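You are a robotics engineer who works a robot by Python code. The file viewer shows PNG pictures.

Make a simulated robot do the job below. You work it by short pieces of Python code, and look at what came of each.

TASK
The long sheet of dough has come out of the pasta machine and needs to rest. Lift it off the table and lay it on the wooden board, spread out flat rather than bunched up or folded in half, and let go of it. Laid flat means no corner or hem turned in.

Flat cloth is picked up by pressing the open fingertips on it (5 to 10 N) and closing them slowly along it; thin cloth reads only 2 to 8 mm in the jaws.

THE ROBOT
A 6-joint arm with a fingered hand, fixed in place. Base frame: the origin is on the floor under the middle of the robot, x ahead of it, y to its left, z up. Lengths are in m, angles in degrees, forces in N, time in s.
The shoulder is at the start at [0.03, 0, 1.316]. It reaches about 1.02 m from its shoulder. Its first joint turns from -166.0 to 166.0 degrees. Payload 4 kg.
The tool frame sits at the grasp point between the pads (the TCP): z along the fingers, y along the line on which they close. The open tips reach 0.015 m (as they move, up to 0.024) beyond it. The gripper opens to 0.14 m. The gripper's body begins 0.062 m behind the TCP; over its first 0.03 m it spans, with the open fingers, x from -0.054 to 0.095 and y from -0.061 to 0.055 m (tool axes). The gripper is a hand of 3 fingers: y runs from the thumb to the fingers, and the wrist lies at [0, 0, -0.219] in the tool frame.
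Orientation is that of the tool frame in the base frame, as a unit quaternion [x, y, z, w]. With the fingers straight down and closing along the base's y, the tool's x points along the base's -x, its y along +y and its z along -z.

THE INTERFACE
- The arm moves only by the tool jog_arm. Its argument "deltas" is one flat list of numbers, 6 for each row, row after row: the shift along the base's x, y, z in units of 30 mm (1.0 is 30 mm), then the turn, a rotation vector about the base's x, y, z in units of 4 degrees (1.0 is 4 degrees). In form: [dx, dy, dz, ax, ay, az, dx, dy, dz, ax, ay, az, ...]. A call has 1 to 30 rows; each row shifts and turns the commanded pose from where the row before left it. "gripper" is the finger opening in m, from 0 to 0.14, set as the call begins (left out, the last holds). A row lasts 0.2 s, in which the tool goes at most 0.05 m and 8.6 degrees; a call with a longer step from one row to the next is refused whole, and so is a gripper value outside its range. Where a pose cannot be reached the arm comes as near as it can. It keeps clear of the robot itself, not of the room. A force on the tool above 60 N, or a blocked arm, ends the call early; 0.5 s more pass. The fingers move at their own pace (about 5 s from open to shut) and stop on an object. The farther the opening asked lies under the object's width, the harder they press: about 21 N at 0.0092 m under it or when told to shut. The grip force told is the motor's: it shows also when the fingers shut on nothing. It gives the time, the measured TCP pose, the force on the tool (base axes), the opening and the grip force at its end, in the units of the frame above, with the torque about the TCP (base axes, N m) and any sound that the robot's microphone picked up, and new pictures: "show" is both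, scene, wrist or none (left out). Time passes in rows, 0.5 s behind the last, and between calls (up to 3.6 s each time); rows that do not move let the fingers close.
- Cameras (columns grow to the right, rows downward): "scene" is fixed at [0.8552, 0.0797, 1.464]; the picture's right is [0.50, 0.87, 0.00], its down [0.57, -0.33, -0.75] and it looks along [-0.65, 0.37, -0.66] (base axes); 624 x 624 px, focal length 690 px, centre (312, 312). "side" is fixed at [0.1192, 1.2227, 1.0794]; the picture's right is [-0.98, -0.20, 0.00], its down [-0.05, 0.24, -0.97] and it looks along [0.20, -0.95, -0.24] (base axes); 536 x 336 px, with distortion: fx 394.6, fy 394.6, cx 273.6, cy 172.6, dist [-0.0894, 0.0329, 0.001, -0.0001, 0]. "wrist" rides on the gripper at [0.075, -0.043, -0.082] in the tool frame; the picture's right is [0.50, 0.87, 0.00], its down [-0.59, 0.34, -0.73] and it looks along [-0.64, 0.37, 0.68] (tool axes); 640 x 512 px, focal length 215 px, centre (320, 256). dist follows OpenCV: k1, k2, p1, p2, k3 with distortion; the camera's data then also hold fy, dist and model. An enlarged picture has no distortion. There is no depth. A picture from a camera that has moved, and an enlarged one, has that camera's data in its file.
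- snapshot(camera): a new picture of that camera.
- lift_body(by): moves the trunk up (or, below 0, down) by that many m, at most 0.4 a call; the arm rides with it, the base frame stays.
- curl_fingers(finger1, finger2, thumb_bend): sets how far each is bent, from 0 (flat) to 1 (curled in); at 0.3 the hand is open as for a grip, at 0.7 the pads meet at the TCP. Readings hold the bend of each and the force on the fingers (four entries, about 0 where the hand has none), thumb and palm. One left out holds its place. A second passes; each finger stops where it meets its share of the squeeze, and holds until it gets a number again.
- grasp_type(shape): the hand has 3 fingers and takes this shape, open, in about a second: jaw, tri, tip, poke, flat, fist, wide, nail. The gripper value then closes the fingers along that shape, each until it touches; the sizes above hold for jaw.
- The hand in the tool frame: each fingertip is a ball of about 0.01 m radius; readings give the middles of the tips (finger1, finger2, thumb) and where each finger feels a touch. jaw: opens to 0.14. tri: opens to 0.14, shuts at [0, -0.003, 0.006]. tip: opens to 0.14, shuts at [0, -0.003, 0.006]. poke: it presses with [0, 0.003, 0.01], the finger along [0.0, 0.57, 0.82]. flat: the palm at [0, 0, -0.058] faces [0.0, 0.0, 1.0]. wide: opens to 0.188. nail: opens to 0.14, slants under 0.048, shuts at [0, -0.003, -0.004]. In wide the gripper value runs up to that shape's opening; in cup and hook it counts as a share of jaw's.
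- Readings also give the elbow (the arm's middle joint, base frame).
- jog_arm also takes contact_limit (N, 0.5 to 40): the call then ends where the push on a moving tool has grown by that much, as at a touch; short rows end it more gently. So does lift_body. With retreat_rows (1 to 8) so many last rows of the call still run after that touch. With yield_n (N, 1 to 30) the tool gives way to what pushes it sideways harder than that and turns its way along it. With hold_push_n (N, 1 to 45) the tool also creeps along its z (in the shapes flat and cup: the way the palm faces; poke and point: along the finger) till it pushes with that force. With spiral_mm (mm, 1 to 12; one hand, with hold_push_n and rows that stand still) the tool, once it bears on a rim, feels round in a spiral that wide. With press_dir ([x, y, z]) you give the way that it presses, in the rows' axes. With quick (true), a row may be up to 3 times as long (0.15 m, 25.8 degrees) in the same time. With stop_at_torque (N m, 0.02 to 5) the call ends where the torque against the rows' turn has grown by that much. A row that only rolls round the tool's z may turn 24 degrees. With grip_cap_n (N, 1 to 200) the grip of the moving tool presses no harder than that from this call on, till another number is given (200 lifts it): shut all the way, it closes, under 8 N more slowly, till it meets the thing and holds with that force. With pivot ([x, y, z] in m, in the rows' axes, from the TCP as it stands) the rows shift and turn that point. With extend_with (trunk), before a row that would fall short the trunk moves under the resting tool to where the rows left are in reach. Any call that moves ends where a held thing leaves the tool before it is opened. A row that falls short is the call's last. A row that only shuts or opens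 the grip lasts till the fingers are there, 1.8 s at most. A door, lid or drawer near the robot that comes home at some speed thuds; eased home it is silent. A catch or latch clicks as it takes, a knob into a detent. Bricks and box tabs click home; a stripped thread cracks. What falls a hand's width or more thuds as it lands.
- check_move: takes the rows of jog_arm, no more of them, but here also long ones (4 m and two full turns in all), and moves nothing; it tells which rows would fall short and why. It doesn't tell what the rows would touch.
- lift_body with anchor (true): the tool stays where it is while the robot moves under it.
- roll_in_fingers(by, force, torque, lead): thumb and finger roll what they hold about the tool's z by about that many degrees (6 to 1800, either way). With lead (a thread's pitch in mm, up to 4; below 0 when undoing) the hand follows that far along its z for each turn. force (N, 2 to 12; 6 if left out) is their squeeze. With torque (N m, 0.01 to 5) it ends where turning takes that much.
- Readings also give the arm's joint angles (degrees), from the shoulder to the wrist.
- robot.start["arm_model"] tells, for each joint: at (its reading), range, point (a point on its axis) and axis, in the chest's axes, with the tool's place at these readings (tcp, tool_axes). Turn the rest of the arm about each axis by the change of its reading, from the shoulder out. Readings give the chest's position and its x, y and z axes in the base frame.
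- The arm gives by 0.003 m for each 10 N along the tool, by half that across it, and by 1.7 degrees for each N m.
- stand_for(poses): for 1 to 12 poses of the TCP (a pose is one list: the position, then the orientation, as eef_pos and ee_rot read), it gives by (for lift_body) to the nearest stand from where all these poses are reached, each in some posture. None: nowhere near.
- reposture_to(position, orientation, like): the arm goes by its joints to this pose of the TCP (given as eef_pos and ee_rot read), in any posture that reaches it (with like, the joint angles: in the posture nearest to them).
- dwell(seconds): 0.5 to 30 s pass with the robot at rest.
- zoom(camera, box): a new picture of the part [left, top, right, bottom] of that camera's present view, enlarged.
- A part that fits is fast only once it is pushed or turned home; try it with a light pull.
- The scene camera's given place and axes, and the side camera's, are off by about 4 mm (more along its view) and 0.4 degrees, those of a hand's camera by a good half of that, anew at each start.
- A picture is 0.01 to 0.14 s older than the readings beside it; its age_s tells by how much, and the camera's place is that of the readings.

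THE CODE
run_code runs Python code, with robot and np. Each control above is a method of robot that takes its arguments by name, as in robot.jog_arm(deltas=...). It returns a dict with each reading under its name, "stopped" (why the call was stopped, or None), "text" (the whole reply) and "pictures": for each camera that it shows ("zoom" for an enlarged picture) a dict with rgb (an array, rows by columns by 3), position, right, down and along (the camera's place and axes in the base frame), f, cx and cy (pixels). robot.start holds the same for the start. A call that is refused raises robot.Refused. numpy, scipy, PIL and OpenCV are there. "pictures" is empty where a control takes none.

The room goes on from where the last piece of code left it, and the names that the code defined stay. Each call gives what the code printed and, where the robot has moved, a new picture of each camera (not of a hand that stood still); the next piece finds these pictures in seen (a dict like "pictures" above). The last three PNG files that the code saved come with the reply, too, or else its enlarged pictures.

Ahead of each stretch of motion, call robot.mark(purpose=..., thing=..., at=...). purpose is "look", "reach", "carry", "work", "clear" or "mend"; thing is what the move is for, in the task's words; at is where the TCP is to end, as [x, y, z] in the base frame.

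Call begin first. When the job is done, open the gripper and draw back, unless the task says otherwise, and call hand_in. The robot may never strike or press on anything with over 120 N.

Request:
begin()

```text
The code runs in /workdir/runs/start0.
time_s: 0.0
eef_pos: [0.0097, 0.5859, 1.0729]
ee_rot: [0.0, 1.0, 0.0, 0.0]
wrist_force: [0.6, 0.3, 0.2]
wrist_torque: [0.01, 0.03, -0.02]
width: 0.1401
gripper_force: 0.1
shape: jaw
bend: [0.3, 0.3, 0.3]
finger forces: [0.0, 0.1, 0.1, 0.0, 0.1, 0.0]
fingertips: [[0.0702, 0.0399, 0.0063], [-0.0695, 0.0399, 0.0061], [-0.0004, -0.0804, 0.0063]]
joint angles: [-92.0, 49.0, 0.0, 141.3, 0.0, 90.0, 2.0]
elbow: [0.0213, 0.2738, 1.5555]
trunk travel left (down, up): [-0.315, 0.275]
chest position: [0.0007, 0.0004, 1.3153]
chest axes: [[1.0, -0.0002, 0.0], [0.0002, 1.0, -0.0003], [0.0, 0.0003, 1.0]]
at 0 s; pictures: scene, wrist, side
```

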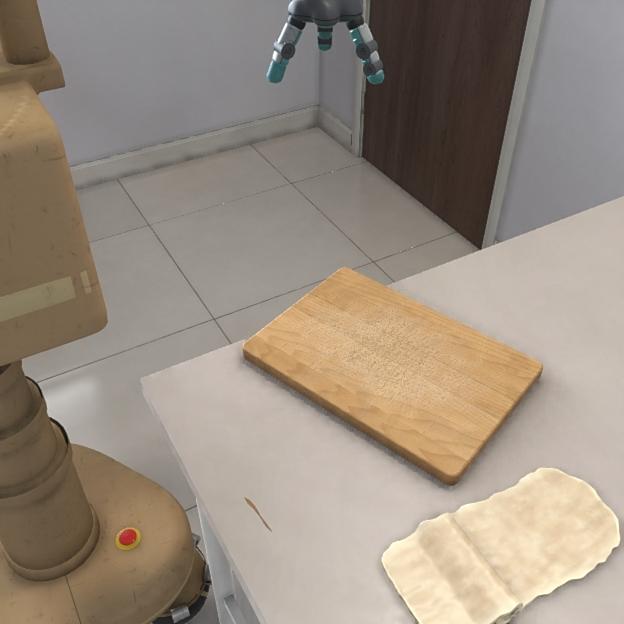

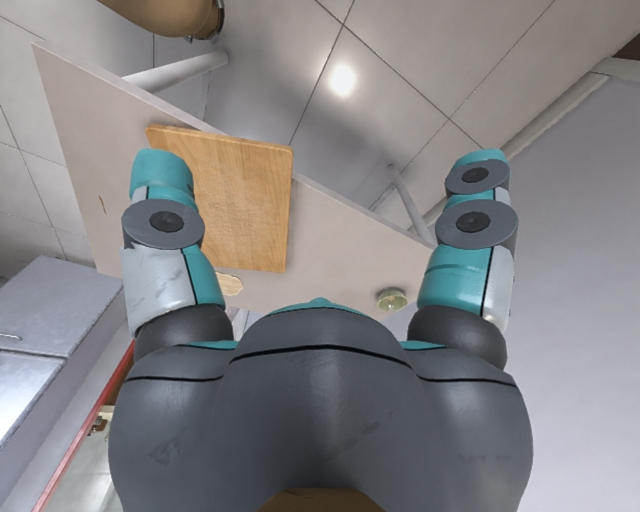

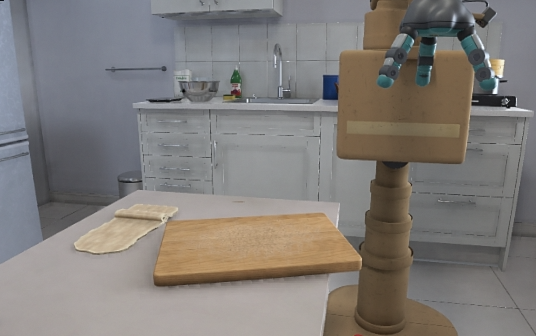

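```python
from PIL import Image
S=robot.start
print(S.keys())
for k,v in S['pictures'].items():
    print(k,{a:b for a,b in v.items() if a!='rgb'})
print(S['arm_model'])
z=robot.zoom(camera='scene',box=[364,364,624,624]); Image.fromarray(z['pictures']['zoom']['rgb']).save('a.png'); print({a:b for a,b in z['pictures']['zoom'].items() if a!='rgb'},z['pictures']['zoom']['rgb'].shape)
z2=robot.zoom(camera='side',box=[60,180,200,270]); Image.fromarray(z2['pictures']['zoom']['rgb']).save('b.png'); print({a:b for a,b in z2['pictures']['zoom'].items() if a!='rgb'},z2['pictures']['zoom']['rgb'].shape)
z3=robot.zoom(camera='side',box=[140,170,380,320]); Image.fromarray(z3['pictures']['zoom']['rgb']).save('c.png')
```

```text
dict_keys(['stopped', 'text', 'time_s', 'eef_pos', 'ee_rot', 'wrist_force', 'wrist_torque', 'width', 'gripper_force', 'shape', 'bend', 'finger forces', 'fingertips', 'joint angles', 'elbow', 'trunk travel left (down, up)', 'chest position', 'chest axes', 'pictures', 'arm_model'])
scene {'position': array([0.8552, 0.0797, 1.464 ]), 'right': array([0.4979, 0.8672, 0.    ]), 'down': array([ 0.5722, -0.3285, -0.7515]), 'along': array([-0.6517,  0.3742, -0.6598]), 'f': 690.5, 'cx': 312.0, 'cy': 312.0, 'age_s': 0.084}
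wrist {'position': array([-0.0641,  0.5415,  1.1564]), 'right': array([-0.5006,  0.8657, -0.001 ]), 'down': array([0.5869, 0.3402, 0.7347]), 'along': array([ 0.6363,  0.3671, -0.6784]), 'f': 215.1, 'cx': 320.0, 'cy': 256.0, 'age_s': 0.023}
side {'position': array([0.1192, 1.2227, 1.0794]), 'right': array([-0.9796, -0.2012,  0.    ]), 'down': array([-0.0486,  0.2366, -0.9704]), 'along': array([ 0.1952, -0.9506, -0.2415]), 'f': 394.6, 'cx': 273.6, 'cy': 172.6, 'fy': 394.6, 'dist': array([-0.0894,  0.0329,  0.001 , -0.0001,  0.    ]), 'model': 'radial', 'age_s': 0.109}
{'at': [-92.02, 48.96, 0.0, 141.26, 0.0, 90.0, 2.03], 'range': [[-164.0, 164.0], [-52.0, 84.0], [0.0, 0.0], [28.0, 167.0], [-164.0, 164.0], [-115.0, 115.0], [-172.0, 172.0]], 'point': [[0.03, -0.0004, -0.1654], [0.03, -0.0004, 0.0002], [0.0271, 0.0819, 0.072], [0.0203, 0.2739, 0.2393], [0.0129, 0.4841, -0.0227], [0.0094, 0.584, -0.0227], [0.0094, 0.584, -0.0877]], 'axis': [[0.0, 0.0003, -1.0], [0.0, 0.0, 0.0], [0.0, 0.0, 0.0], [0.0, 0.0, 0.0], [-0.0352, 0.9994, 0.0003], [-0.9994, -0.0352, -0.0001], [0.0001, 0.0003, -1.0]], 'slides': [False, False, False, False, False, False, False], 'tcp': [0.0094, 0.5841, -0.2417], 'tool_axes': [[-1.0, 0.0003, -0.0001], [0.0003, 1.0, 0.0003], [0.0001, 0.0003, -1.0]]}
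{'position': array([0.8552, 0.0797, 1.464 ]), 'right': array([0.4979, 0.8672, 0.    ]), 'down': array([ 0.5722, -0.3285, -0.7515]), 'along': array([-0.6517,  0.3742, -0.6598]), 'f': 1657.3, 'cx': -124.8, 'cy': -124.8, 'age_s': 0.084} (624, 624, 3)
{'position': array([0.1192, 1.2227, 1.0794]), 'right': array([-0.9796, -0.2012,  0.    ]), 'down': array([-0.0486,  0.2366, -0.9704]), 'along': array([ 0.1952, -0.9506, -0.2415]), 'f': 1412.5, 'cx': 793.5, 'cy': -26.7, 'age_s': 0.109} (332, 536, 3)
at 0 s; pictures: a.png, b.png, c.png
```

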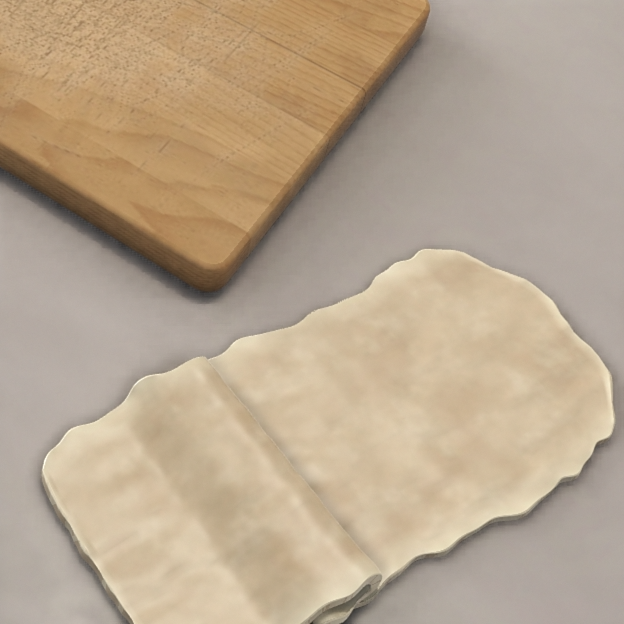

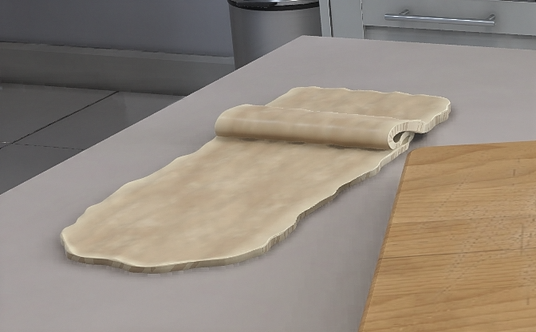

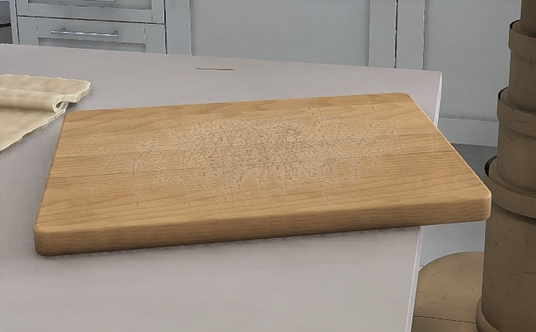

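```python
import cv2
def Z(cam,box,name=None):
    p=robot.zoom(camera=cam,box=box)['pictures']['zoom']
    if name: Image.fromarray(p['rgb']).save(name)
    return p
za=Z('side',[110,190,190,240],'a.png')
zb=Z('scene',[440,520,544,624],'b.png')
zc=Z('scene',[230,240,560,570],'c.png')
for p in (za,zb,zc): print(p['f'],p['cx'],p['cy'],p['rgb'].shape)
```

```text
2564.5 1081.5 -113.5 (332, 536, 3)
4143.3 -768.0 -1248.0 (624, 624, 3)
1305.8 155.1 136.1 (624, 624, 3)
at 0 s; pictures: a.png, b.png, c.png
```

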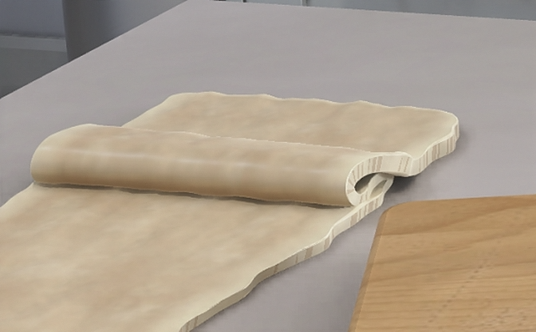

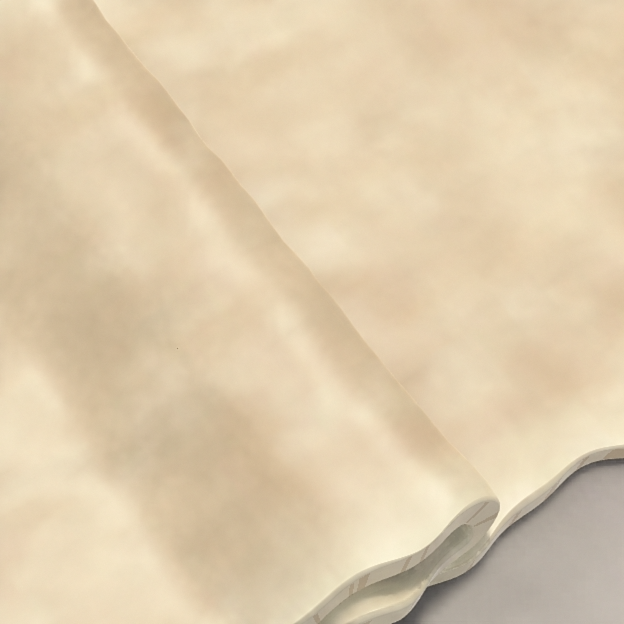

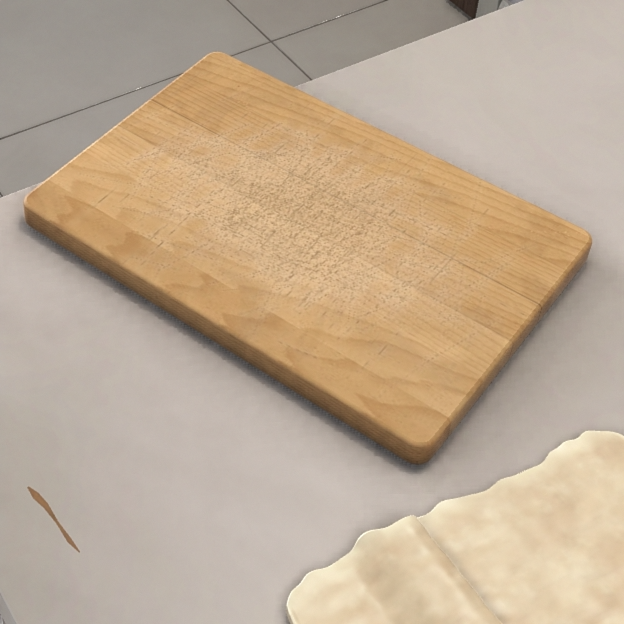

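```python
def ray(p,u,v):
    if p.get('dist') is not None:
        K=np.array([[p['f'],0,p['cx']],[0,p['fy'],p['cy']],[0,0,1]])
        x,y=cv2.undistortPoints(np.array([[[u,v]]],float),K,np.array(p['dist']))[0,0]
    else: x,y=(u-p['cx'])/p['f'],(v-p['cy'])/p['f']
    d=p['along']+x*p['right']+y*p['down']; return np.array(p['position']),d/np.linalg.norm(d)
def tri(*rs):
    A=np.zeros((3,3));b=np.zeros(3)
    for o,d in rs:
        M=np.eye(3)-np.outer(d,d);A+=M;b+=M@o
    X=np.linalg.solve(A,b)
    return X,[round(float(np.linalg.norm(np.cross(X-o,d))),4) for o,d in rs]
def onz(p,u,v,z):
    o,d=ray(p,u,v);return o+d*(z-o[2])/d[2]
def proj(p,X):
    X=np.atleast_2d(X)-p['position'];c=np.stack([X@p['right'],X@p['down'],X@p['along']],1)
    if p.get('dist') is not None:
        K=np.array([[p['f'],0,p['cx']],[0,p['fy'],p['cy']],[0,0,1]])
        return cv2.projectPoints(c,np.zeros(3),np.zeros(3),K,np.array(p['dist']))[0][:,0]
    return np.stack([c[:,0]/c[:,2]*p['f']+p['cx'],c[:,1]/c[:,2]*p['f']+p['cy']],1)
np.set_printoptions(precision=4,suppress=True)
s3=z3['pictures']['zoom']; s2=z2['pictures']['zoom']; c1=z['pictures']['zoom']
for n,a,b in [('A',(217,48),(495,195)),('B',(597,236),(33,229)),('C',(424,452),(65,111)),('D',(20,203),(408,92))]:
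    print(n,*tri(ray(zc,*a),ray(s3,*b)))
print('scratch',*tri(ray(zc,29,488),ray(s3,234,69)),*tri(ray(zc,79,552),ray(s3,195,68)))
SC=S['pictures']['scene'];SD=S['pictures']['side'];WR=S['pictures']['wrist']
print('table corner',*tri(ray(SC,140,378),ray(s3,441,71)))
print('dough sq corner',*tri(ray(c1,45,465),ray(za,456,115)))
print('dough round corner',*tri(ray(c1,422,250),ray(s2,268,247)))
print('pleat',*tri(ray(c1,203,357),ray(za,362,160)), *tri(ray(c1,378,575),ray(za,40,145)))
def ortho(p,z,x0=0.1,x1=0.95,y0=-0.1,y1=0.7,s=1000):
    xs=np.arange(x0,x1,1/s);ys=np.arange(y1,y0,-1/s)
    X,Y=np.meshgrid(xs,ys);uv=proj(p,np.stack([X.ravel(),Y.ravel(),np.full(X.size,z)],1)).astype(np.float32)
    im=cv2.remap(p['rgb'],uv[:,0].reshape(X.shape),uv[:,1].reshape(X.shape),cv2.INTER_LINEAR)
    im=np.ascontiguousarray(im)
    for x in np.arange(np.ceil(x0*20)/20,x1,0.05):
        u=int(round((x-x0)*s));cv2.line(im,(u,0),(u,im.shape[0]),(0,90,255),1);cv2.putText(im,'%.2f'%x,(u+2,12),0,0.4,(255,0,0),1)
    for y in np.arange(np.ceil(y0*20)/20,y1,0.05):
        v=int(round((y1-y)*s));cv2.line(im,(0,v),(im.shape[1],v),(0,90,255),1);cv2.putText(im,'%.2f'%y,(2,v-2),0,0.4,(255,0,0),1)
    return im
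```

```text
A [0.0921 0.5797 0.7681] [0.001, 0.001]
B [0.4271 0.7028 0.7676] [0.0017, 0.0017]
C [0.5148 0.4718 0.7667] [0.0001, 0.0001]
D [0.1799 0.347  0.7664] [0.0016, 0.0016]
scratch [0.4011 0.2476 0.7466] [0.0002, 0.0002] [0.453  0.2537 0.745 ] [0.0035, 0.0035]
table corner [0.1487 0.204  0.7469] [0.0002, 0.0002]
dough sq corner [0.5491 0.345  0.752 ] [0.0013, 0.0013]
dough round corner [0.5449 0.5841 0.7484] [0.0019, 0.0019]
pleat [0.5443 0.4359 0.7658] [0.0037, 0.0037] [0.6683 0.4363 0.7634] [0.0015, 0.0015]
at 0 s; pictures: none, as the robot has not moved
```

```python
Image.fromarray(ortho(SC,0.751,0.05,0.8,0.2,0.8,1300)).save('a.png')
Image.fromarray(ortho(c1,0.751,0.48,0.78,0.28,0.68,2000)).save('b.png')
Image.fromarray(ortho(s2,0.751,0.48,0.78,0.28,0.68,2000)).save('c.png')
```

```text
at 0 s; pictures: a.png, b.png, c.png
```

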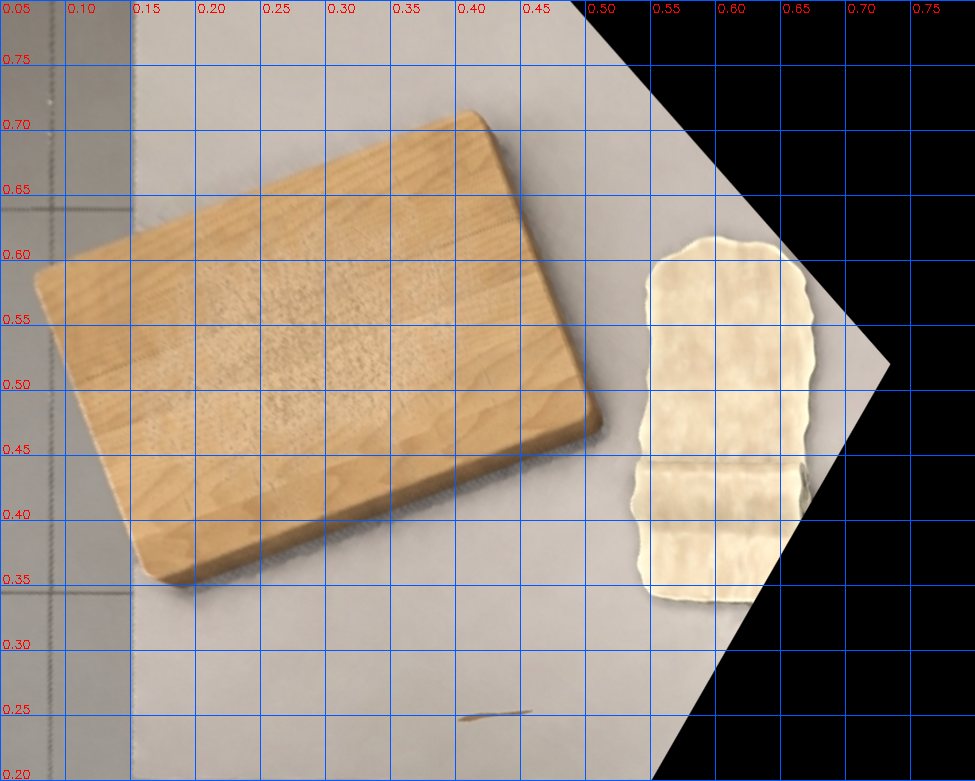

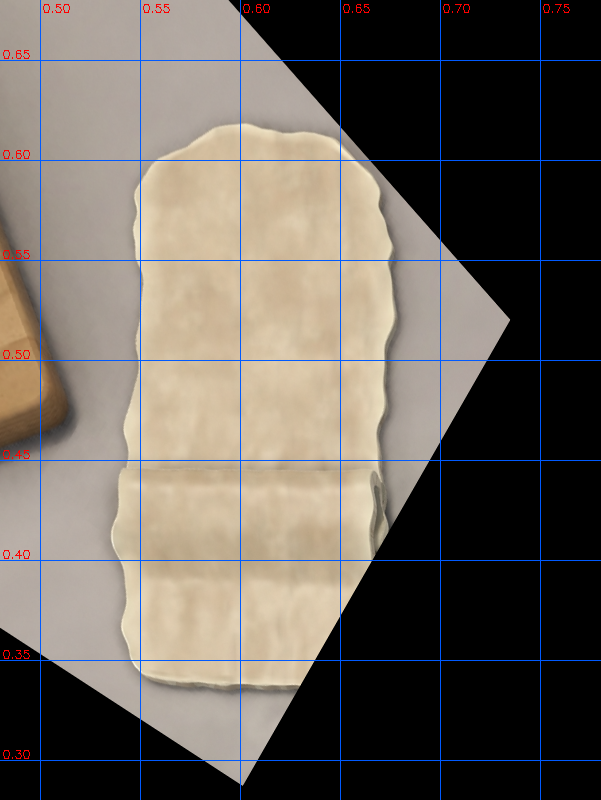

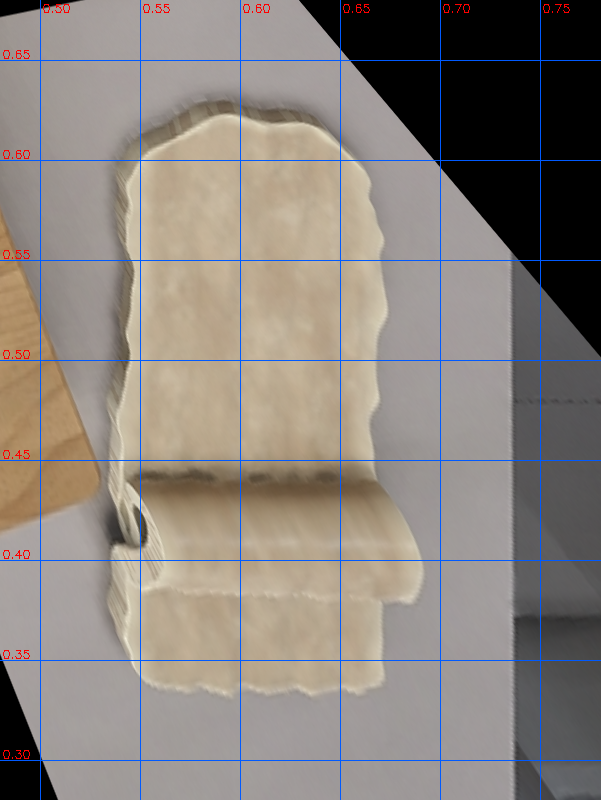

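```python
from scipy.spatial.transform import Rotation as R
R0=R.from_quat([0,1,0,0])
def ori(yaw,lean=0,az=0):
    # lean: fingers point outward toward azimuth az
    a=np.radians(az); ax=np.array([np.sin(a),-np.cos(a),0])
    return R.from_rotvec(ax*np.radians(lean))*R.from_euler('z',yaw,degrees=True)*R0
for name,p,q in [('sq',[0.607,0.38,0.77],ori(0)),('rd',[0.607,0.57,0.77],ori(180)),('rd4',[0.607,0.57,0.77],ori(180,4,45)),('rd7',[0.607,0.57,0.77],ori(180,7,45)),('rd10',[0.607,0.57,0.77],ori(180,10,45)),('rd15',[0.607,0.57,0.77],ori(180,15,45)),('end+',[0.44,0.575,0.79],ori(110)),('end-',[0.17,0.475,0.79],ori(-70)),('hi',[0.14,0.465,1.15],ori(110))]:
    r=robot.stand_for(poses=[p+list(q.as_quat())]); print(name,r['text'])
za=Z('side',[150,198,186,228],'a.png')
zb=Z('scene',[480,584,536,624],'b.png')
zd=Z('scene',[375,495,504,624],'c.png')
for p in (za,zb,zd): print(p['f'],p['cx'],p['cy'],p['rgb'].shape)
```

```text
sq by: -0.3
rd by: None
rd4 by: None
rd7 by: None
rd10 by: None
rd15 by: -0.3
end+ by: -0.3
end- by: -0.2
hi by: 0.1
4306.4 1429.2 -278.6 (332, 536, 3)
7694.7 -1872.0 -2852.6 (624, 624, 3)
3340.3 -304.7 -885.2 (624, 624, 3)
at 0 s; pictures: scene, wrist, side, a.png, b.png, c.png
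```

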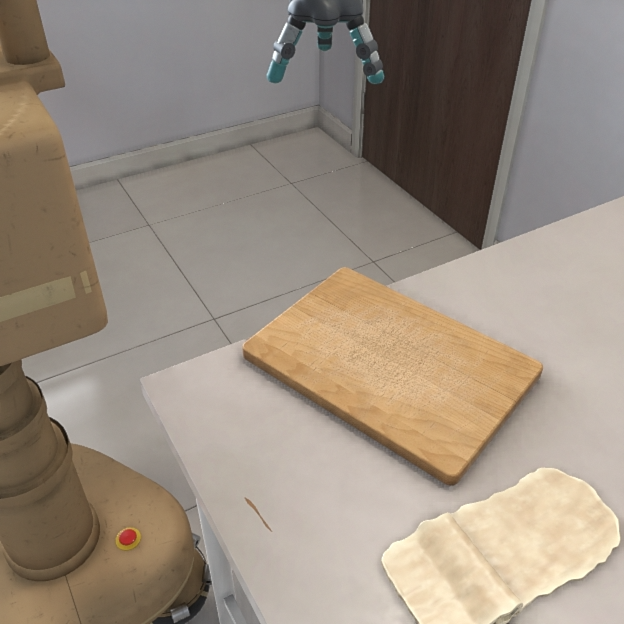

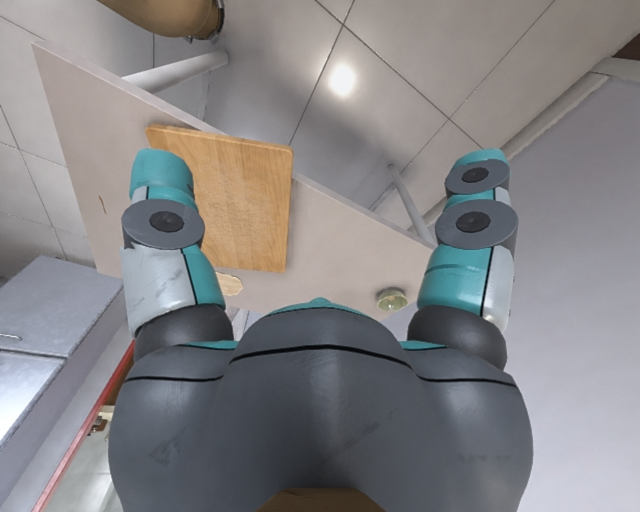

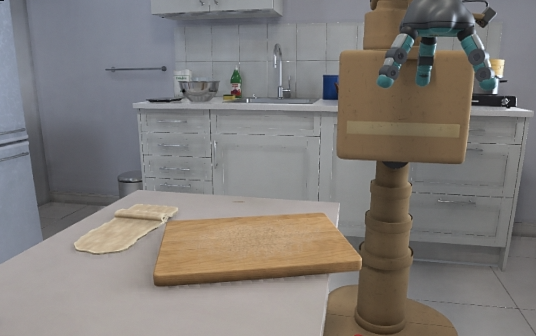

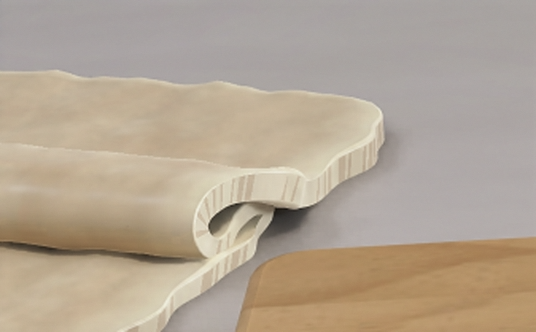

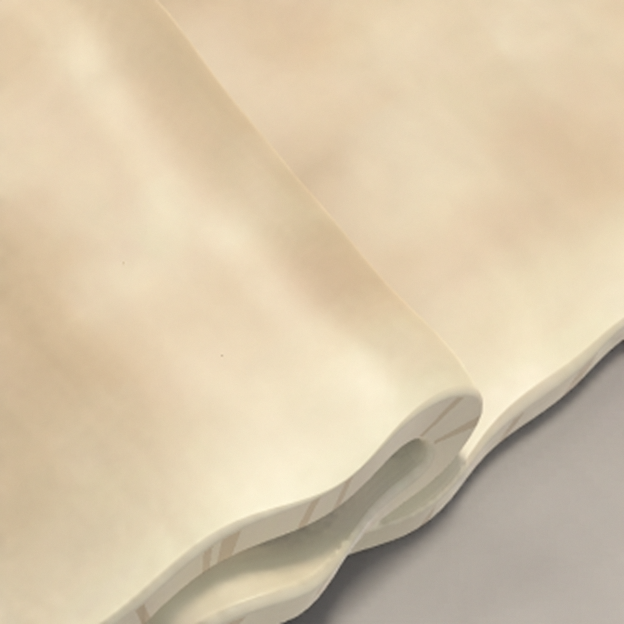

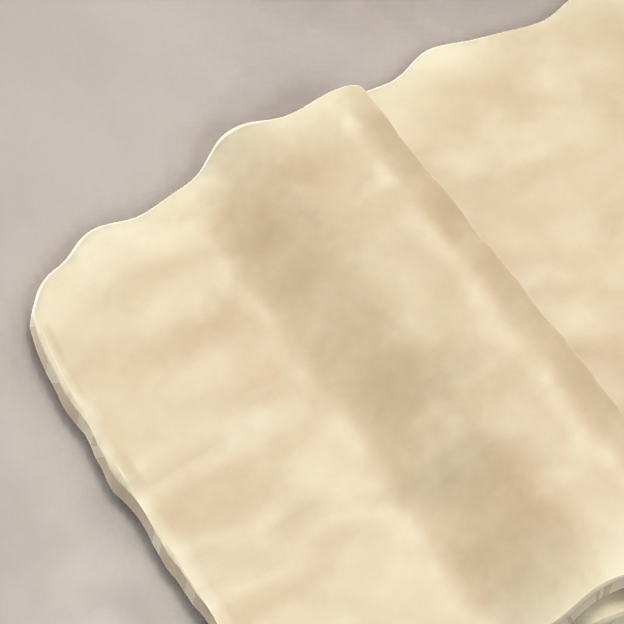

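```python
print('chest bottom corner',*tri(ray(SC,106,327),ray(SD,338,158)))
print('chest top corner',*tri(ray(SC,56,125),ray(SD,340,52)))
def rows_between(p0,R_0,p1,R_1,n=1):
    d=(np.array(p1)-np.array(p0))/n/0.03; rv=np.degrees((R_1*R_0.inv()).as_rotvec())/n/4
    return [float(x) for x in list(d)+list(rv)]*n
p0=np.array(S['eef_pos'])
for p in ([0.607,0.38,1.0],[0.607,0.38,0.9],[0.607,0.38,0.85],[0.607,0.38,0.77],[0.607,0.38,1.15],[0.607,0.38,1.25],[0.607,0.38,1.35],[0.14,0.465,1.35],[0.14,0.465,1.45],[0.45,0.5,1.35],[0.45,0.5,1.45]):
    print(p,robot.check_move(deltas=rows_between(p0,R0,p,R0))['text'])
```

```text
chest bottom corner [0.1572 0.176  0.8635] [0.0011, 0.0011]
chest top corner [0.1606 0.179  1.1404] [0.0035, 0.0035]
[0.607, 0.38, 1.0] every row is in reach
fingertips at the last pose, as now bent (base frame): [[0.537, 0.419, 0.995], [0.677, 0.419, 0.995], [0.607, 0.299, 0.995]]
[0.607, 0.38, 0.9] every row is in reach
fingertips at the last pose, as now bent (base frame): [[0.537, 0.419, 0.895], [0.677, 0.419, 0.895], [0.607, 0.299, 0.895]]
[0.607, 0.38, 0.85] would fall short: row 1 (row 1: joint 2 at its end (1 is at the shoulder); short by 0.046 m and 0.0 degrees; the last pose is in reach with the trunk moved by -0.05 m; with extend_with the robot looks for a place from which the rows are in reach)
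fingertips at the last pose, as now bent (base frame): [[0.537, 0.419, 0.845], [0.677, 0.419, 0.845], [0.607, 0.299, 0.845]]
[0.607, 0.38, 0.77] would fall short: row 1 (row 1: joint 2 at its end (1 is at the shoulder); short by 0.153 m and 0.0 degrees; the last pose is in reach with the trunk moved by -0.15 m; with extend_with the robot looks for a place from which the rows are in reach)
fingertips at the last pose, as now bent (base frame): [[0.537, 0.419, 0.765], [0.677, 0.419, 0.765], [0.607, 0.299, 0.765]]
[0.607, 0.38, 1.15] would fall short: row 1 (row 1: the arm would meet the robot's body; short by 0.617 m and 0.0 degrees; another posture of the arm reaches the last pose; with extend_with the robot looks for a place from which the rows are in reach)
fingertips at the last pose, as now bent (base frame): [[0.537, 0.419, 1.145], [0.677, 0.419, 1.145], [0.607, 0.299, 1.145]]
[0.607, 0.38, 1.25] would fall short: row 1 (row 1: the arm would meet the robot's body; short by 0.645 m and 0.0 degrees; another posture of the arm reaches the last pose; with extend_with the robot looks for a place from which the rows are in reach)
fingertips at the last pose, as now bent (base frame): [[0.537, 0.419, 1.245], [0.677, 0.419, 1.245], [0.607, 0.299, 1.245]]
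[0.607, 0.38, 1.35] would fall short: row 1 (row 1: the arm would meet the robot's body; short by 0.681 m and 0.0 degrees; another posture of the arm reaches the last pose; with extend_with the robot looks for a place from which the rows are in reach)
fingertips at the last pose, as now bent (base frame): [[0.537, 0.419, 1.345], [0.677, 0.419, 1.345], [0.607, 0.299, 1.345]]
[0.14, 0.465, 1.35] would fall short: row 1 (row 1: the arm would meet the robot's body; short by 0.325 m and 0.0 degrees; the last pose is in reach with the trunk moved by 0.25 m; with extend_with the robot looks for a place from which the rows are in reach)
fingertips at the last pose, as now bent (base frame): [[0.07, 0.504, 1.345], [0.21, 0.504, 1.345], [0.14, 0.384, 1.345]]
[0.14, 0.465, 1.45] would fall short: row 1 (row 1: the arm would meet the robot's body; short by 0.413 m and 0.0 degrees; no clear posture reaches the last pose from here; it does with the tool turned by [0.0, 30.0, 0.0] degrees about the base axes; with extend_with the robot looks for a place from which the rows are in reach)
fingertips at the last pose, as now bent (base frame): [[0.07, 0.504, 1.445], [0.21, 0.504, 1.445], [0.14, 0.384, 1.445]]
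[0.45, 0.5, 1.35] would fall short: row 1 (row 1: the arm would meet the robot's body; short by 0.519 m and 0.0 degrees; another posture of the arm reaches the last pose; with extend_with the robot looks for a place from which the rows are in reach)
fingertips at the last pose, as now bent (base frame): [[0.38, 0.539, 1.345], [0.52, 0.539, 1.345], [0.45, 0.419, 1.345]]
[0.45, 0.5, 1.45] would fall short: row 1 (row 1: the arm would meet the robot's body; short by 0.579 m and 0.0 degrees; another posture of the arm reaches the last pose; with extend_with the robot looks for a place from which the rows are in reach)
fingertips at the last pose, as now bent (base frame): [[0.38, 0.539, 1.445], [0.52, 0.539, 1.445], [0.45, 0.419, 1.445]]
at 0 s; pictures: scene, wrist, side
```

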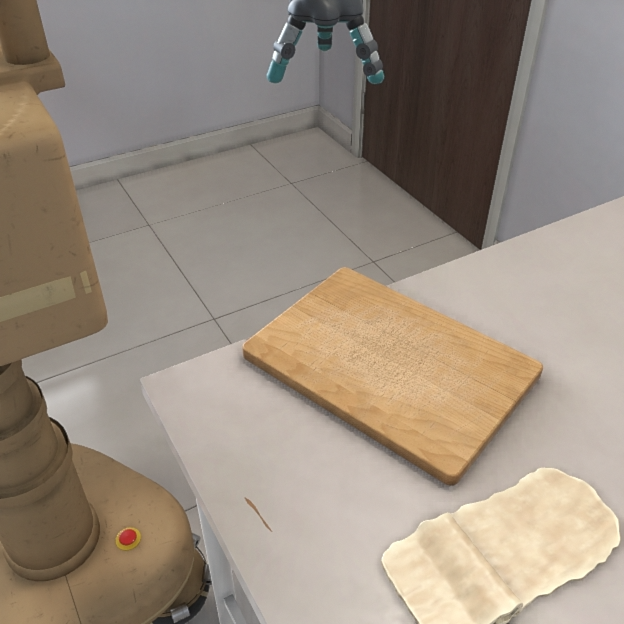

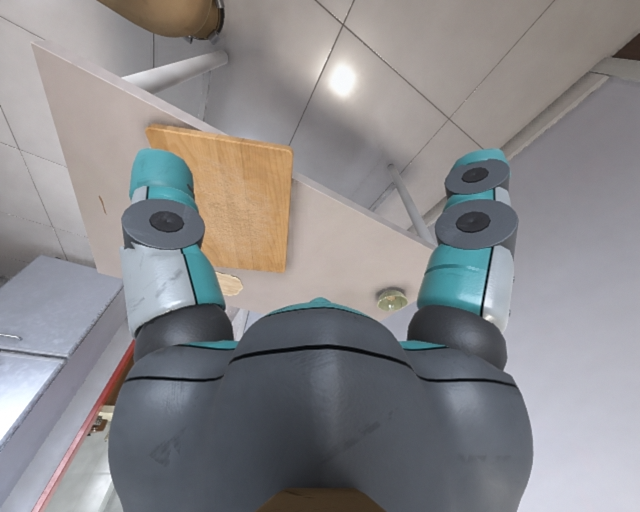

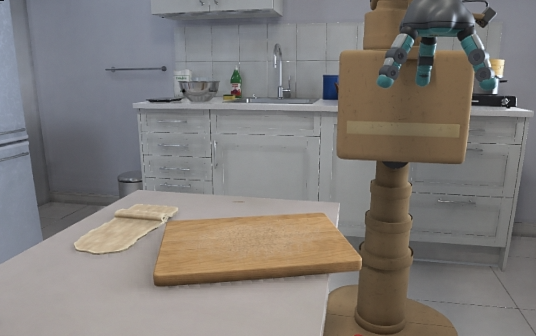

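```python
def chk(pts,Rs=None,p0=None,R_0=None,n=1):
    rows=[];p=p0;Rr=R_0
    for i,q in enumerate(pts):
        Rn=Rs[i] if Rs else R_0
        rows+=rows_between(p,Rr,q,Rn,n);p=q;Rr=Rn
    return robot.check_move(deltas=rows)['text'].split('\nfingertips')[0]
for pts,n in [([[0.0097,0.5859,1.10]],1),([[0.0097,0.5859,1.15]],3),([[0.0097,0.5859,1.3]],8),([[0.0097,0.5,1.07]],3),([[0.0097,0.7,1.07]],3),([[0.607,0.38,1.0],[0.607,0.38,1.3]],15),([[0.607,0.38,1.0],[0.14,0.465,1.0]],15)]:
    print(pts,chk(pts,None,p0,R0,n),'\n')
```

```text
[[0.0097, 0.5859, 1.1]] would fall short: row 1 (row 1: the arm would meet the robot's body; short by 0.023 m and 0.0 degrees; the last pose is in reach with the trunk moved by 0.05 m; with extend_with the robot looks for a place from which the rows are in reach) 

[[0.0097, 0.5859, 1.15]] would fall short: row 1, 2, 3 (row 1: the arm would meet the robot's body; short by 0.021 m and 0.0 degrees; the last pose is in reach with the trunk moved by 0.1 m; with extend_with the robot looks for a place from which the rows are in reach) 

[[0.0097, 0.5859, 1.3]] would fall short: row 1, 2, 3, 4, 5, 6, 7, 8 (row 1: the arm would meet the robot's body; short by 0.024 m and 0.0 degrees; the last pose is in reach with the trunk moved by 0.25 m; with extend_with the robot looks for a place from which the rows are in reach) 

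[[0.0097, 0.5, 1.07]] would fall short: row 1, 2, 3 (row 1: the arm would meet the robot's body; short by 0.023 m and 0.0 degrees; no clear posture reaches the last pose from here; it does with the tool turned by [-21.0, 21.0, 0.0] degrees about the base axes; with extend_with the robot looks for a place from which the rows are in reach) 

[[0.0097, 0.7, 1.07]] every row is in reach 

[[0.607, 0.38, 1.0], [0.607, 0.38, 1.3]] every row is in reach 

[[0.607, 0.38, 1.0], [0.14, 0.465, 1.0]] every row is in reach
at 0 s; pictures: scene, wrist, side
```

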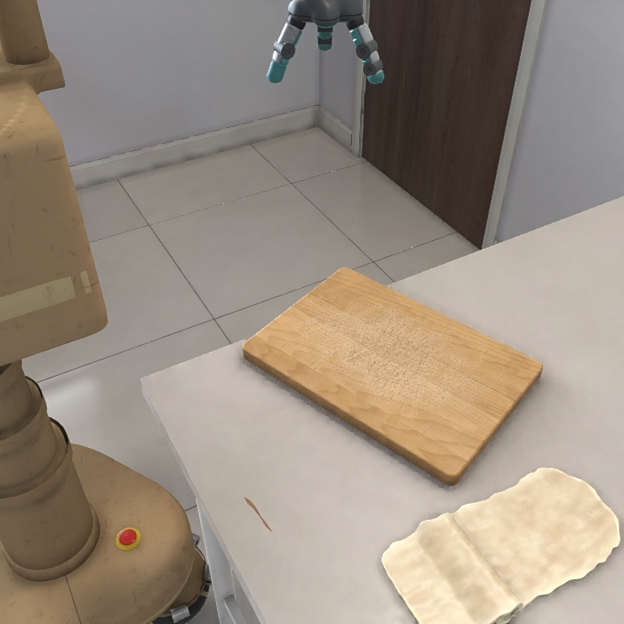

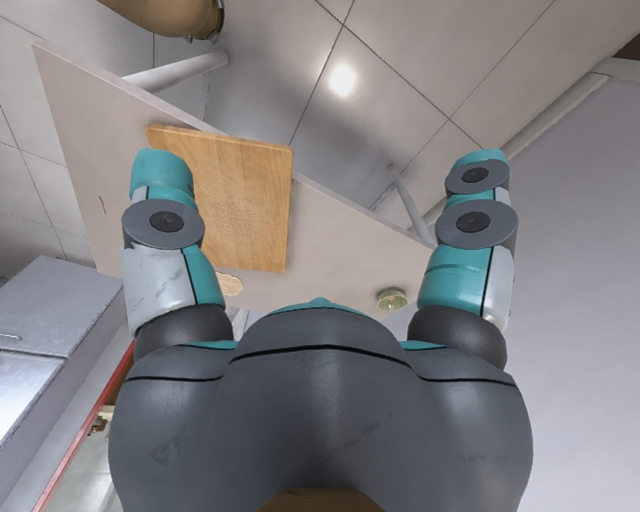

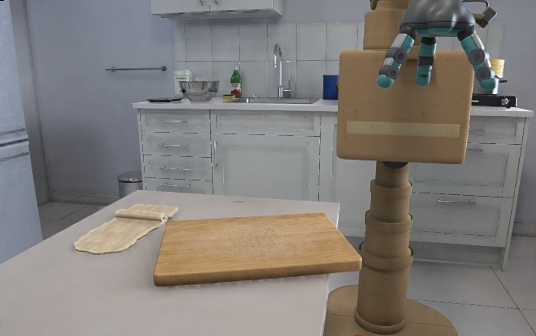

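```python
Bc=np.array([0.3035,0.5253,0.767]); ang=np.radians(20.4); eu=np.array([np.cos(ang),np.sin(ang),0]); ev=np.array([-np.sin(ang),np.cos(ang),0]); ez=np.array([0,0,1.])
def B(s,t,h): return Bc+s*eu+t*ev+h*ez
for T in (0.15,0.18,0.22):
    o=ez*T
    g=np.array([0.607,0.38,0.765])
    pts=[g+o+ez*0.05,g+o,np.array([0.58,0.46,1.0])+o,np.array([0.56,0.5,1.15])+o,B(0.18,0,0.38)+o,B(0.0,0,0.17)+o,B(-0.16,0,0.015)+o]
    Rs=[ori(0)]*4+[ori(-70)]*3
    print(T,'toward robot',chk(pts,Rs,p0,R0,4),'\n')
    pts=[g+o+ez*0.05,g+o,np.array([0.58,0.46,1.0])+o,np.array([0.56,0.5,1.15])+o,B(-0.18,0,0.38)+o,B(0.0,0,0.17)+o,B(0.16,0,0.015)+o]
    Rs=[ori(0)]*4+[ori(110)]*3
    print(T,'away',chk(pts,Rs,p0,R0,4),'\n')
```

```text
0.15 toward robot would fall short: row 28 (row 28: joint 3 at its end (1 is at the shoulder); short by 0.025 m and 0.0 degrees; the last pose is in reach with the trunk moved by -0.05 m; with extend_with the robot looks for a place from which the rows are in reach) 

0.15 away would fall short: row 19, 20, 21, 22, 23, 24, 25 (row 19: the arm would meet the robot's body; short by 0.054 m and 14.0 degrees; another posture of the arm reaches the last pose; with extend_with the robot looks for a place from which the rows are in reach) 

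0.18 toward robot would fall short: row 28 (row 28: joint 3 at its end (1 is at the shoulder); short by 0.004 m and 0.0 degrees; another posture of the arm reaches the last pose; with extend_with the robot looks for a place from which the rows are in reach) 

0.18 away would fall short: row 19, 20, 21, 22, 23, 24, 25 (row 19: the arm would meet the robot's body; short by 0.053 m and 14.0 degrees; another posture of the arm reaches the last pose; with extend_with the robot looks for a place from which the rows are in reach) 

0.22 toward robot every row is in reach 

0.22 away would fall short: row 19, 20, 21, 22, 23, 24, 25 (row 19: the arm would meet the robot's body; short by 0.051 m and 13.0 degrees; another posture of the arm reaches the last pose; with extend_with the robot looks for a place from which the rows are in reach)
at 0 s; pictures: scene, wrist, side
```

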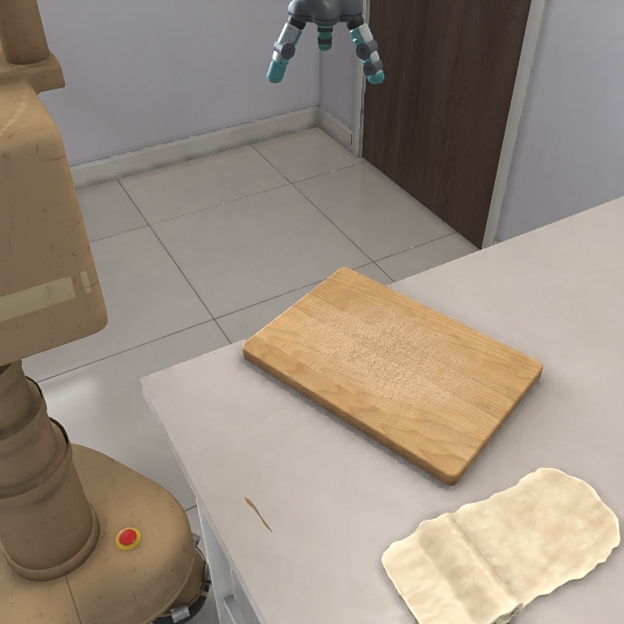

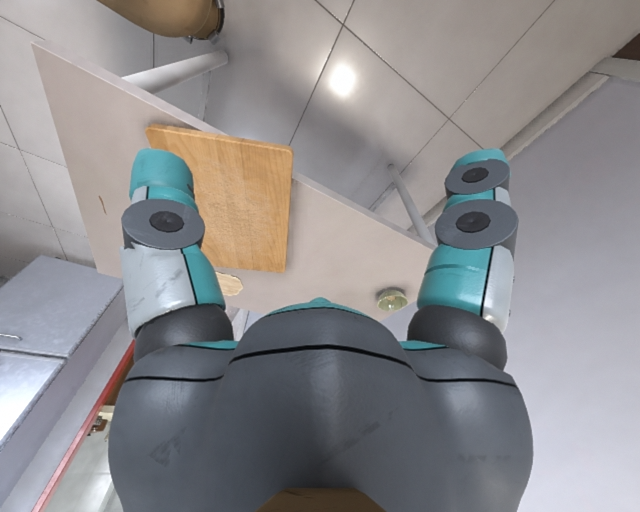

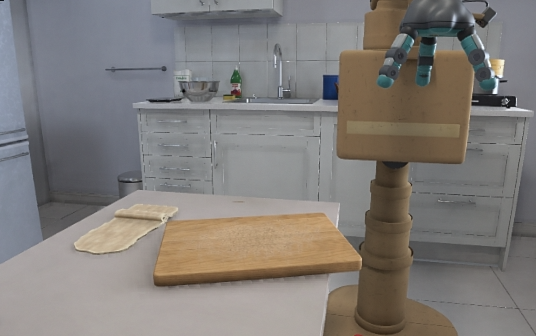

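```python
last=S
def show(r):
    global last; last=r
    print({k:r.get(k) for k in ('stopped','time_s','eef_pos','ee_rot','wrist_force','wrist_torque','width','gripper_force','bend','finger forces','fingertips','joint angles')})
def cur(): return np.array(last['eef_pos']),R.from_quat(last['ee_rot'])
def to_rows(P,Rs,p,Rr):
    rows=[]
    for q,Rn in zip(P,Rs):
        rows+=rows_between(p,Rr,q,Rn);p=q;Rr=Rn
    return rows
def ease(n,ramp=0.25):
    t=(np.arange(n)+0.5)/n; v=np.minimum(1,np.minimum(t,1-t)/ramp); return np.cumsum(v)/v.sum()
def bez(C,u):
    from math import comb
    C=np.array(C);n=len(C)-1;t=np.linspace(0,1,400)[:,None]
    Q=sum(comb(n,i)*(1-t)**(n-i)*t**i*C[i] for i in range(n+1))
    L=np.r_[0,np.cumsum(np.linalg.norm(np.diff(Q,axis=0),axis=1))]
    return np.stack([np.interp(u*L[-1],L,Q[:,k]) for k in range(3)],1)
p,Rr=cur()
goal=np.array([0.607,0.383,1.04])
u=ease(20);P=bez([p,[0.32,0.56,1.05],goal],u)
rows=to_rows(P,[R0]*20,p,Rr)
c=robot.check_move(deltas=rows)['text'];print(c)
if c.startswith('every row'):
    robot.mark(purpose='reach',thing='sheet of dough',at=[0.607,0.383,0.773])
    show(robot.jog_arm(deltas=rows,gripper=0.052))
    if last['stopped'] is None:
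        show(robot.lift_body(by=-0.22))
```

```text
every row is in reach
fingertips at the last pose, as now bent (base frame): [[0.537, 0.422, 1.035], [0.677, 0.422, 1.035], [0.607, 0.302, 1.035]]
{'stopped': None, 'time_s': 4.5, 'eef_pos': [0.6064, 0.3838, 1.0419], 'ee_rot': [0.0, 1.0, 0.0, 0.0], 'wrist_force': [-0.1, 0.2, 0.9], 'wrist_torque': [0.0, 0.0, 0.0], 'width': 0.0505, 'gripper_force': 0.1, 'bend': [0.55, 0.56, 0.56], 'finger forces': [0.0, 0.1, 0.0, 0.0, 0.1, 0.0], 'fingertips': [[0.0305, 0.018, 0.006], [-0.0317, 0.0177, 0.0069], [0.0001, -0.036, 0.0058]], 'joint angles': [-33.7, 64.8, 0.0, 128.7, 0.0, 90.0, -56.3]}
{'stopped': None, 'time_s': 7.9, 'eef_pos': [0.6073, 0.3833, 0.8217], 'ee_rot': [0.0, 1.0, 0.0, 0.0], 'wrist_force': [0.9, 0.0, 0.2], 'wrist_torque': [0.0, 0.05, -0.01], 'width': 0.0505, 'gripper_force': 0.1, 'bend': [0.55, 0.56, 0.56], 'finger forces': [0.1, 0.1, 0.0, 0.0, 0.0, 0.0], 'fingertips': [[0.0305, 0.018, 0.006], [-0.0317, 0.0177, 0.0069], [0.0001, -0.036, 0.0058]], 'joint angles': [-33.7, 64.9, 0.0, 128.8, 0.0, 90.0, -56.3]}
at 8 s; pictures: scene, wrist, side
```

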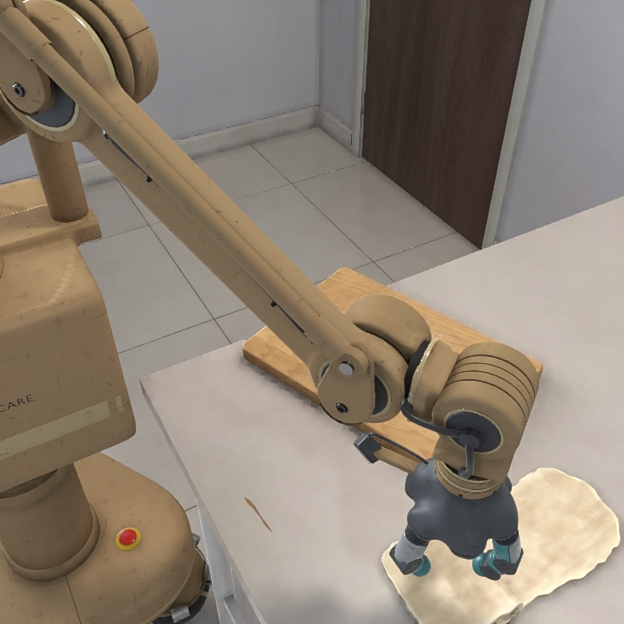

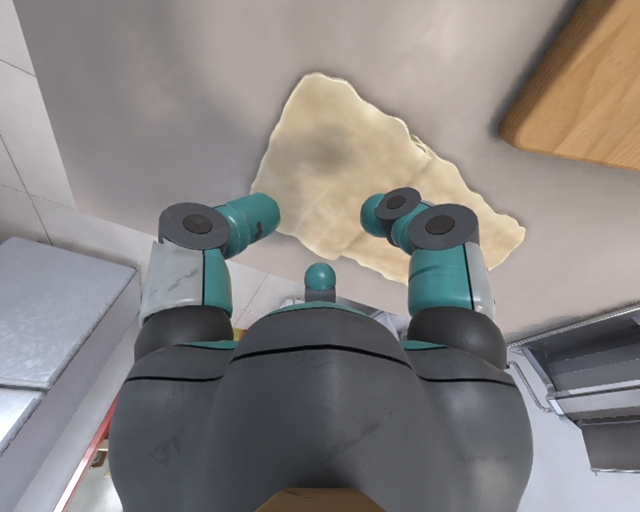

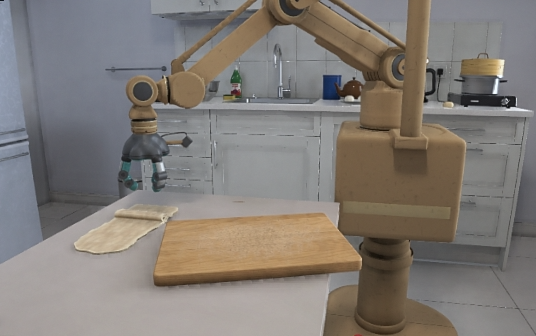

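```python
w=Z('wrist',[220,50,520,290],'a.png')
Image.fromarray(ortho(w,0.751,0.5,0.72,0.3,0.5,3500)).save('b.png')
w2=Z('wrist',[370,100,470,180],'c.png')
print(w['position'],w['f'],w['cx'],w['cy'])
```

```text
[0.5319 0.3397 0.9041] 458.8 213.3 439.5
at 8 s; pictures: a.png, b.png, c.png
```

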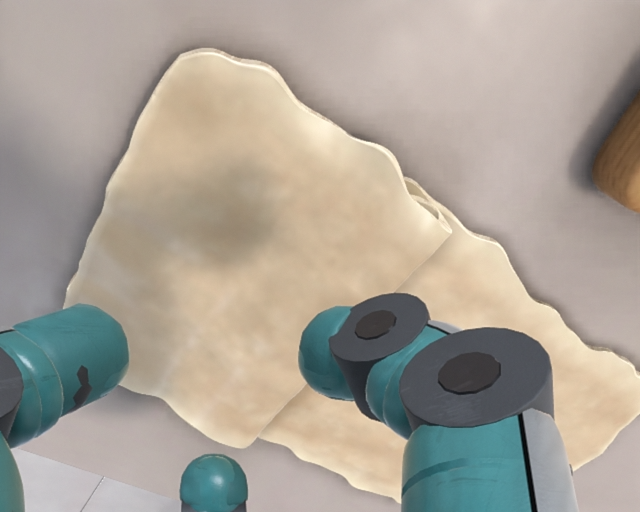

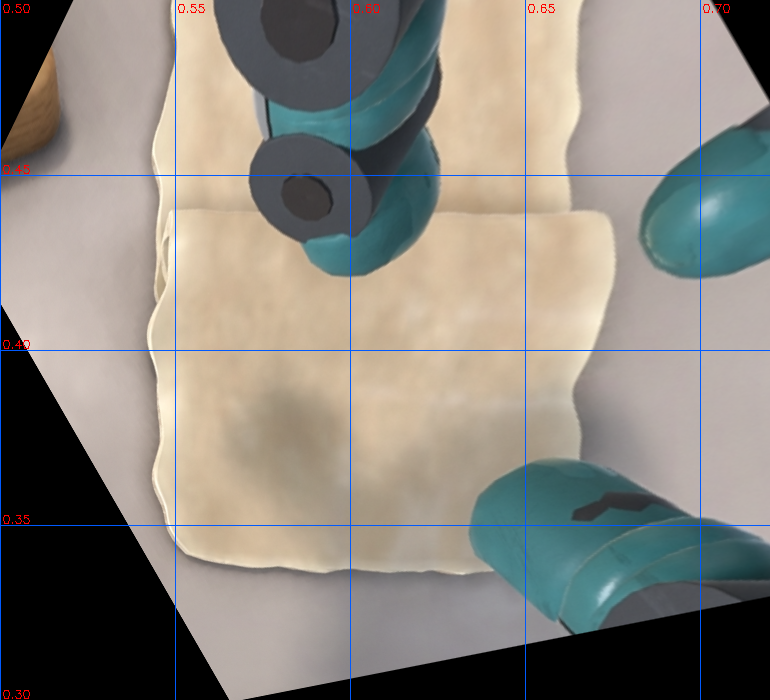

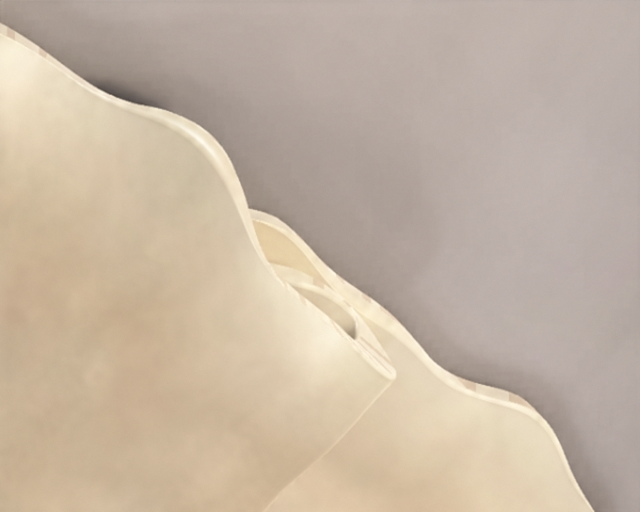

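```python
p,Rr=cur()
goal=np.array([0.605,0.379,0.775])
robot.mark(purpose='reach',thing='sheet of dough',at=[0.605,0.379,0.767])
u=ease(5,0.3);P=[p+(goal-p)*k for k in u]
show(robot.jog_arm(deltas=to_rows(P,[R0]*5,p,Rr)))
show(robot.jog_arm(deltas=[0.]*6*7,hold_push_n=8))
w=Z('wrist',[170,60,500,324],'a.png')
Z('side',[100,160,210,240],'b.png');
```

```text
{'stopped': None, 'time_s': 9.4, 'eef_pos': [0.603, 0.3786, 0.7737], 'ee_rot': [0.0, 1.0, 0.0, 0.0], 'wrist_force': [-0.8, 0.7, 0.3], 'wrist_torque': [-0.01, 0.05, -0.01], 'width': 0.0505, 'gripper_force': 0.0, 'bend': [0.55, 0.56, 0.56], 'finger forces': [0.0, 0.1, 0.0, 0.1, 0.1, 0.1], 'fingertips': [[0.0305, 0.018, 0.006], [-0.0317, 0.0177, 0.0069], [0.0001, -0.036, 0.0058]], 'joint angles': [-33.4, 69.7, 0.0, 133.1, 0.0, 90.0, -56.6]}
{'stopped': None, 'time_s': 11.3, 'eef_pos': [0.6036, 0.3789, 0.7612], 'ee_rot': [0.0, 1.0, 0.001, 0.001], 'wrist_force': [-0.7, 0.2, 6.5], 'wrist_torque': [0.04, -0.04, -0.01], 'width': 0.0514, 'gripper_force': 0.0, 'bend': [0.55, 0.55, 0.56], 'finger forces': [0.0, 0.1, 0.0, 0.0, 0.1, 0.0], 'fingertips': [[0.03, 0.0182, 0.0051], [-0.0304, 0.0172, 0.0054], [0.0001, -0.036, 0.0058]], 'joint angles': [-33.4, 71.4, 0.0, 133.9, 0.0, 89.9, -56.6]}
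at 11 s; pictures: scene, wrist, side, a.png, b.png
```

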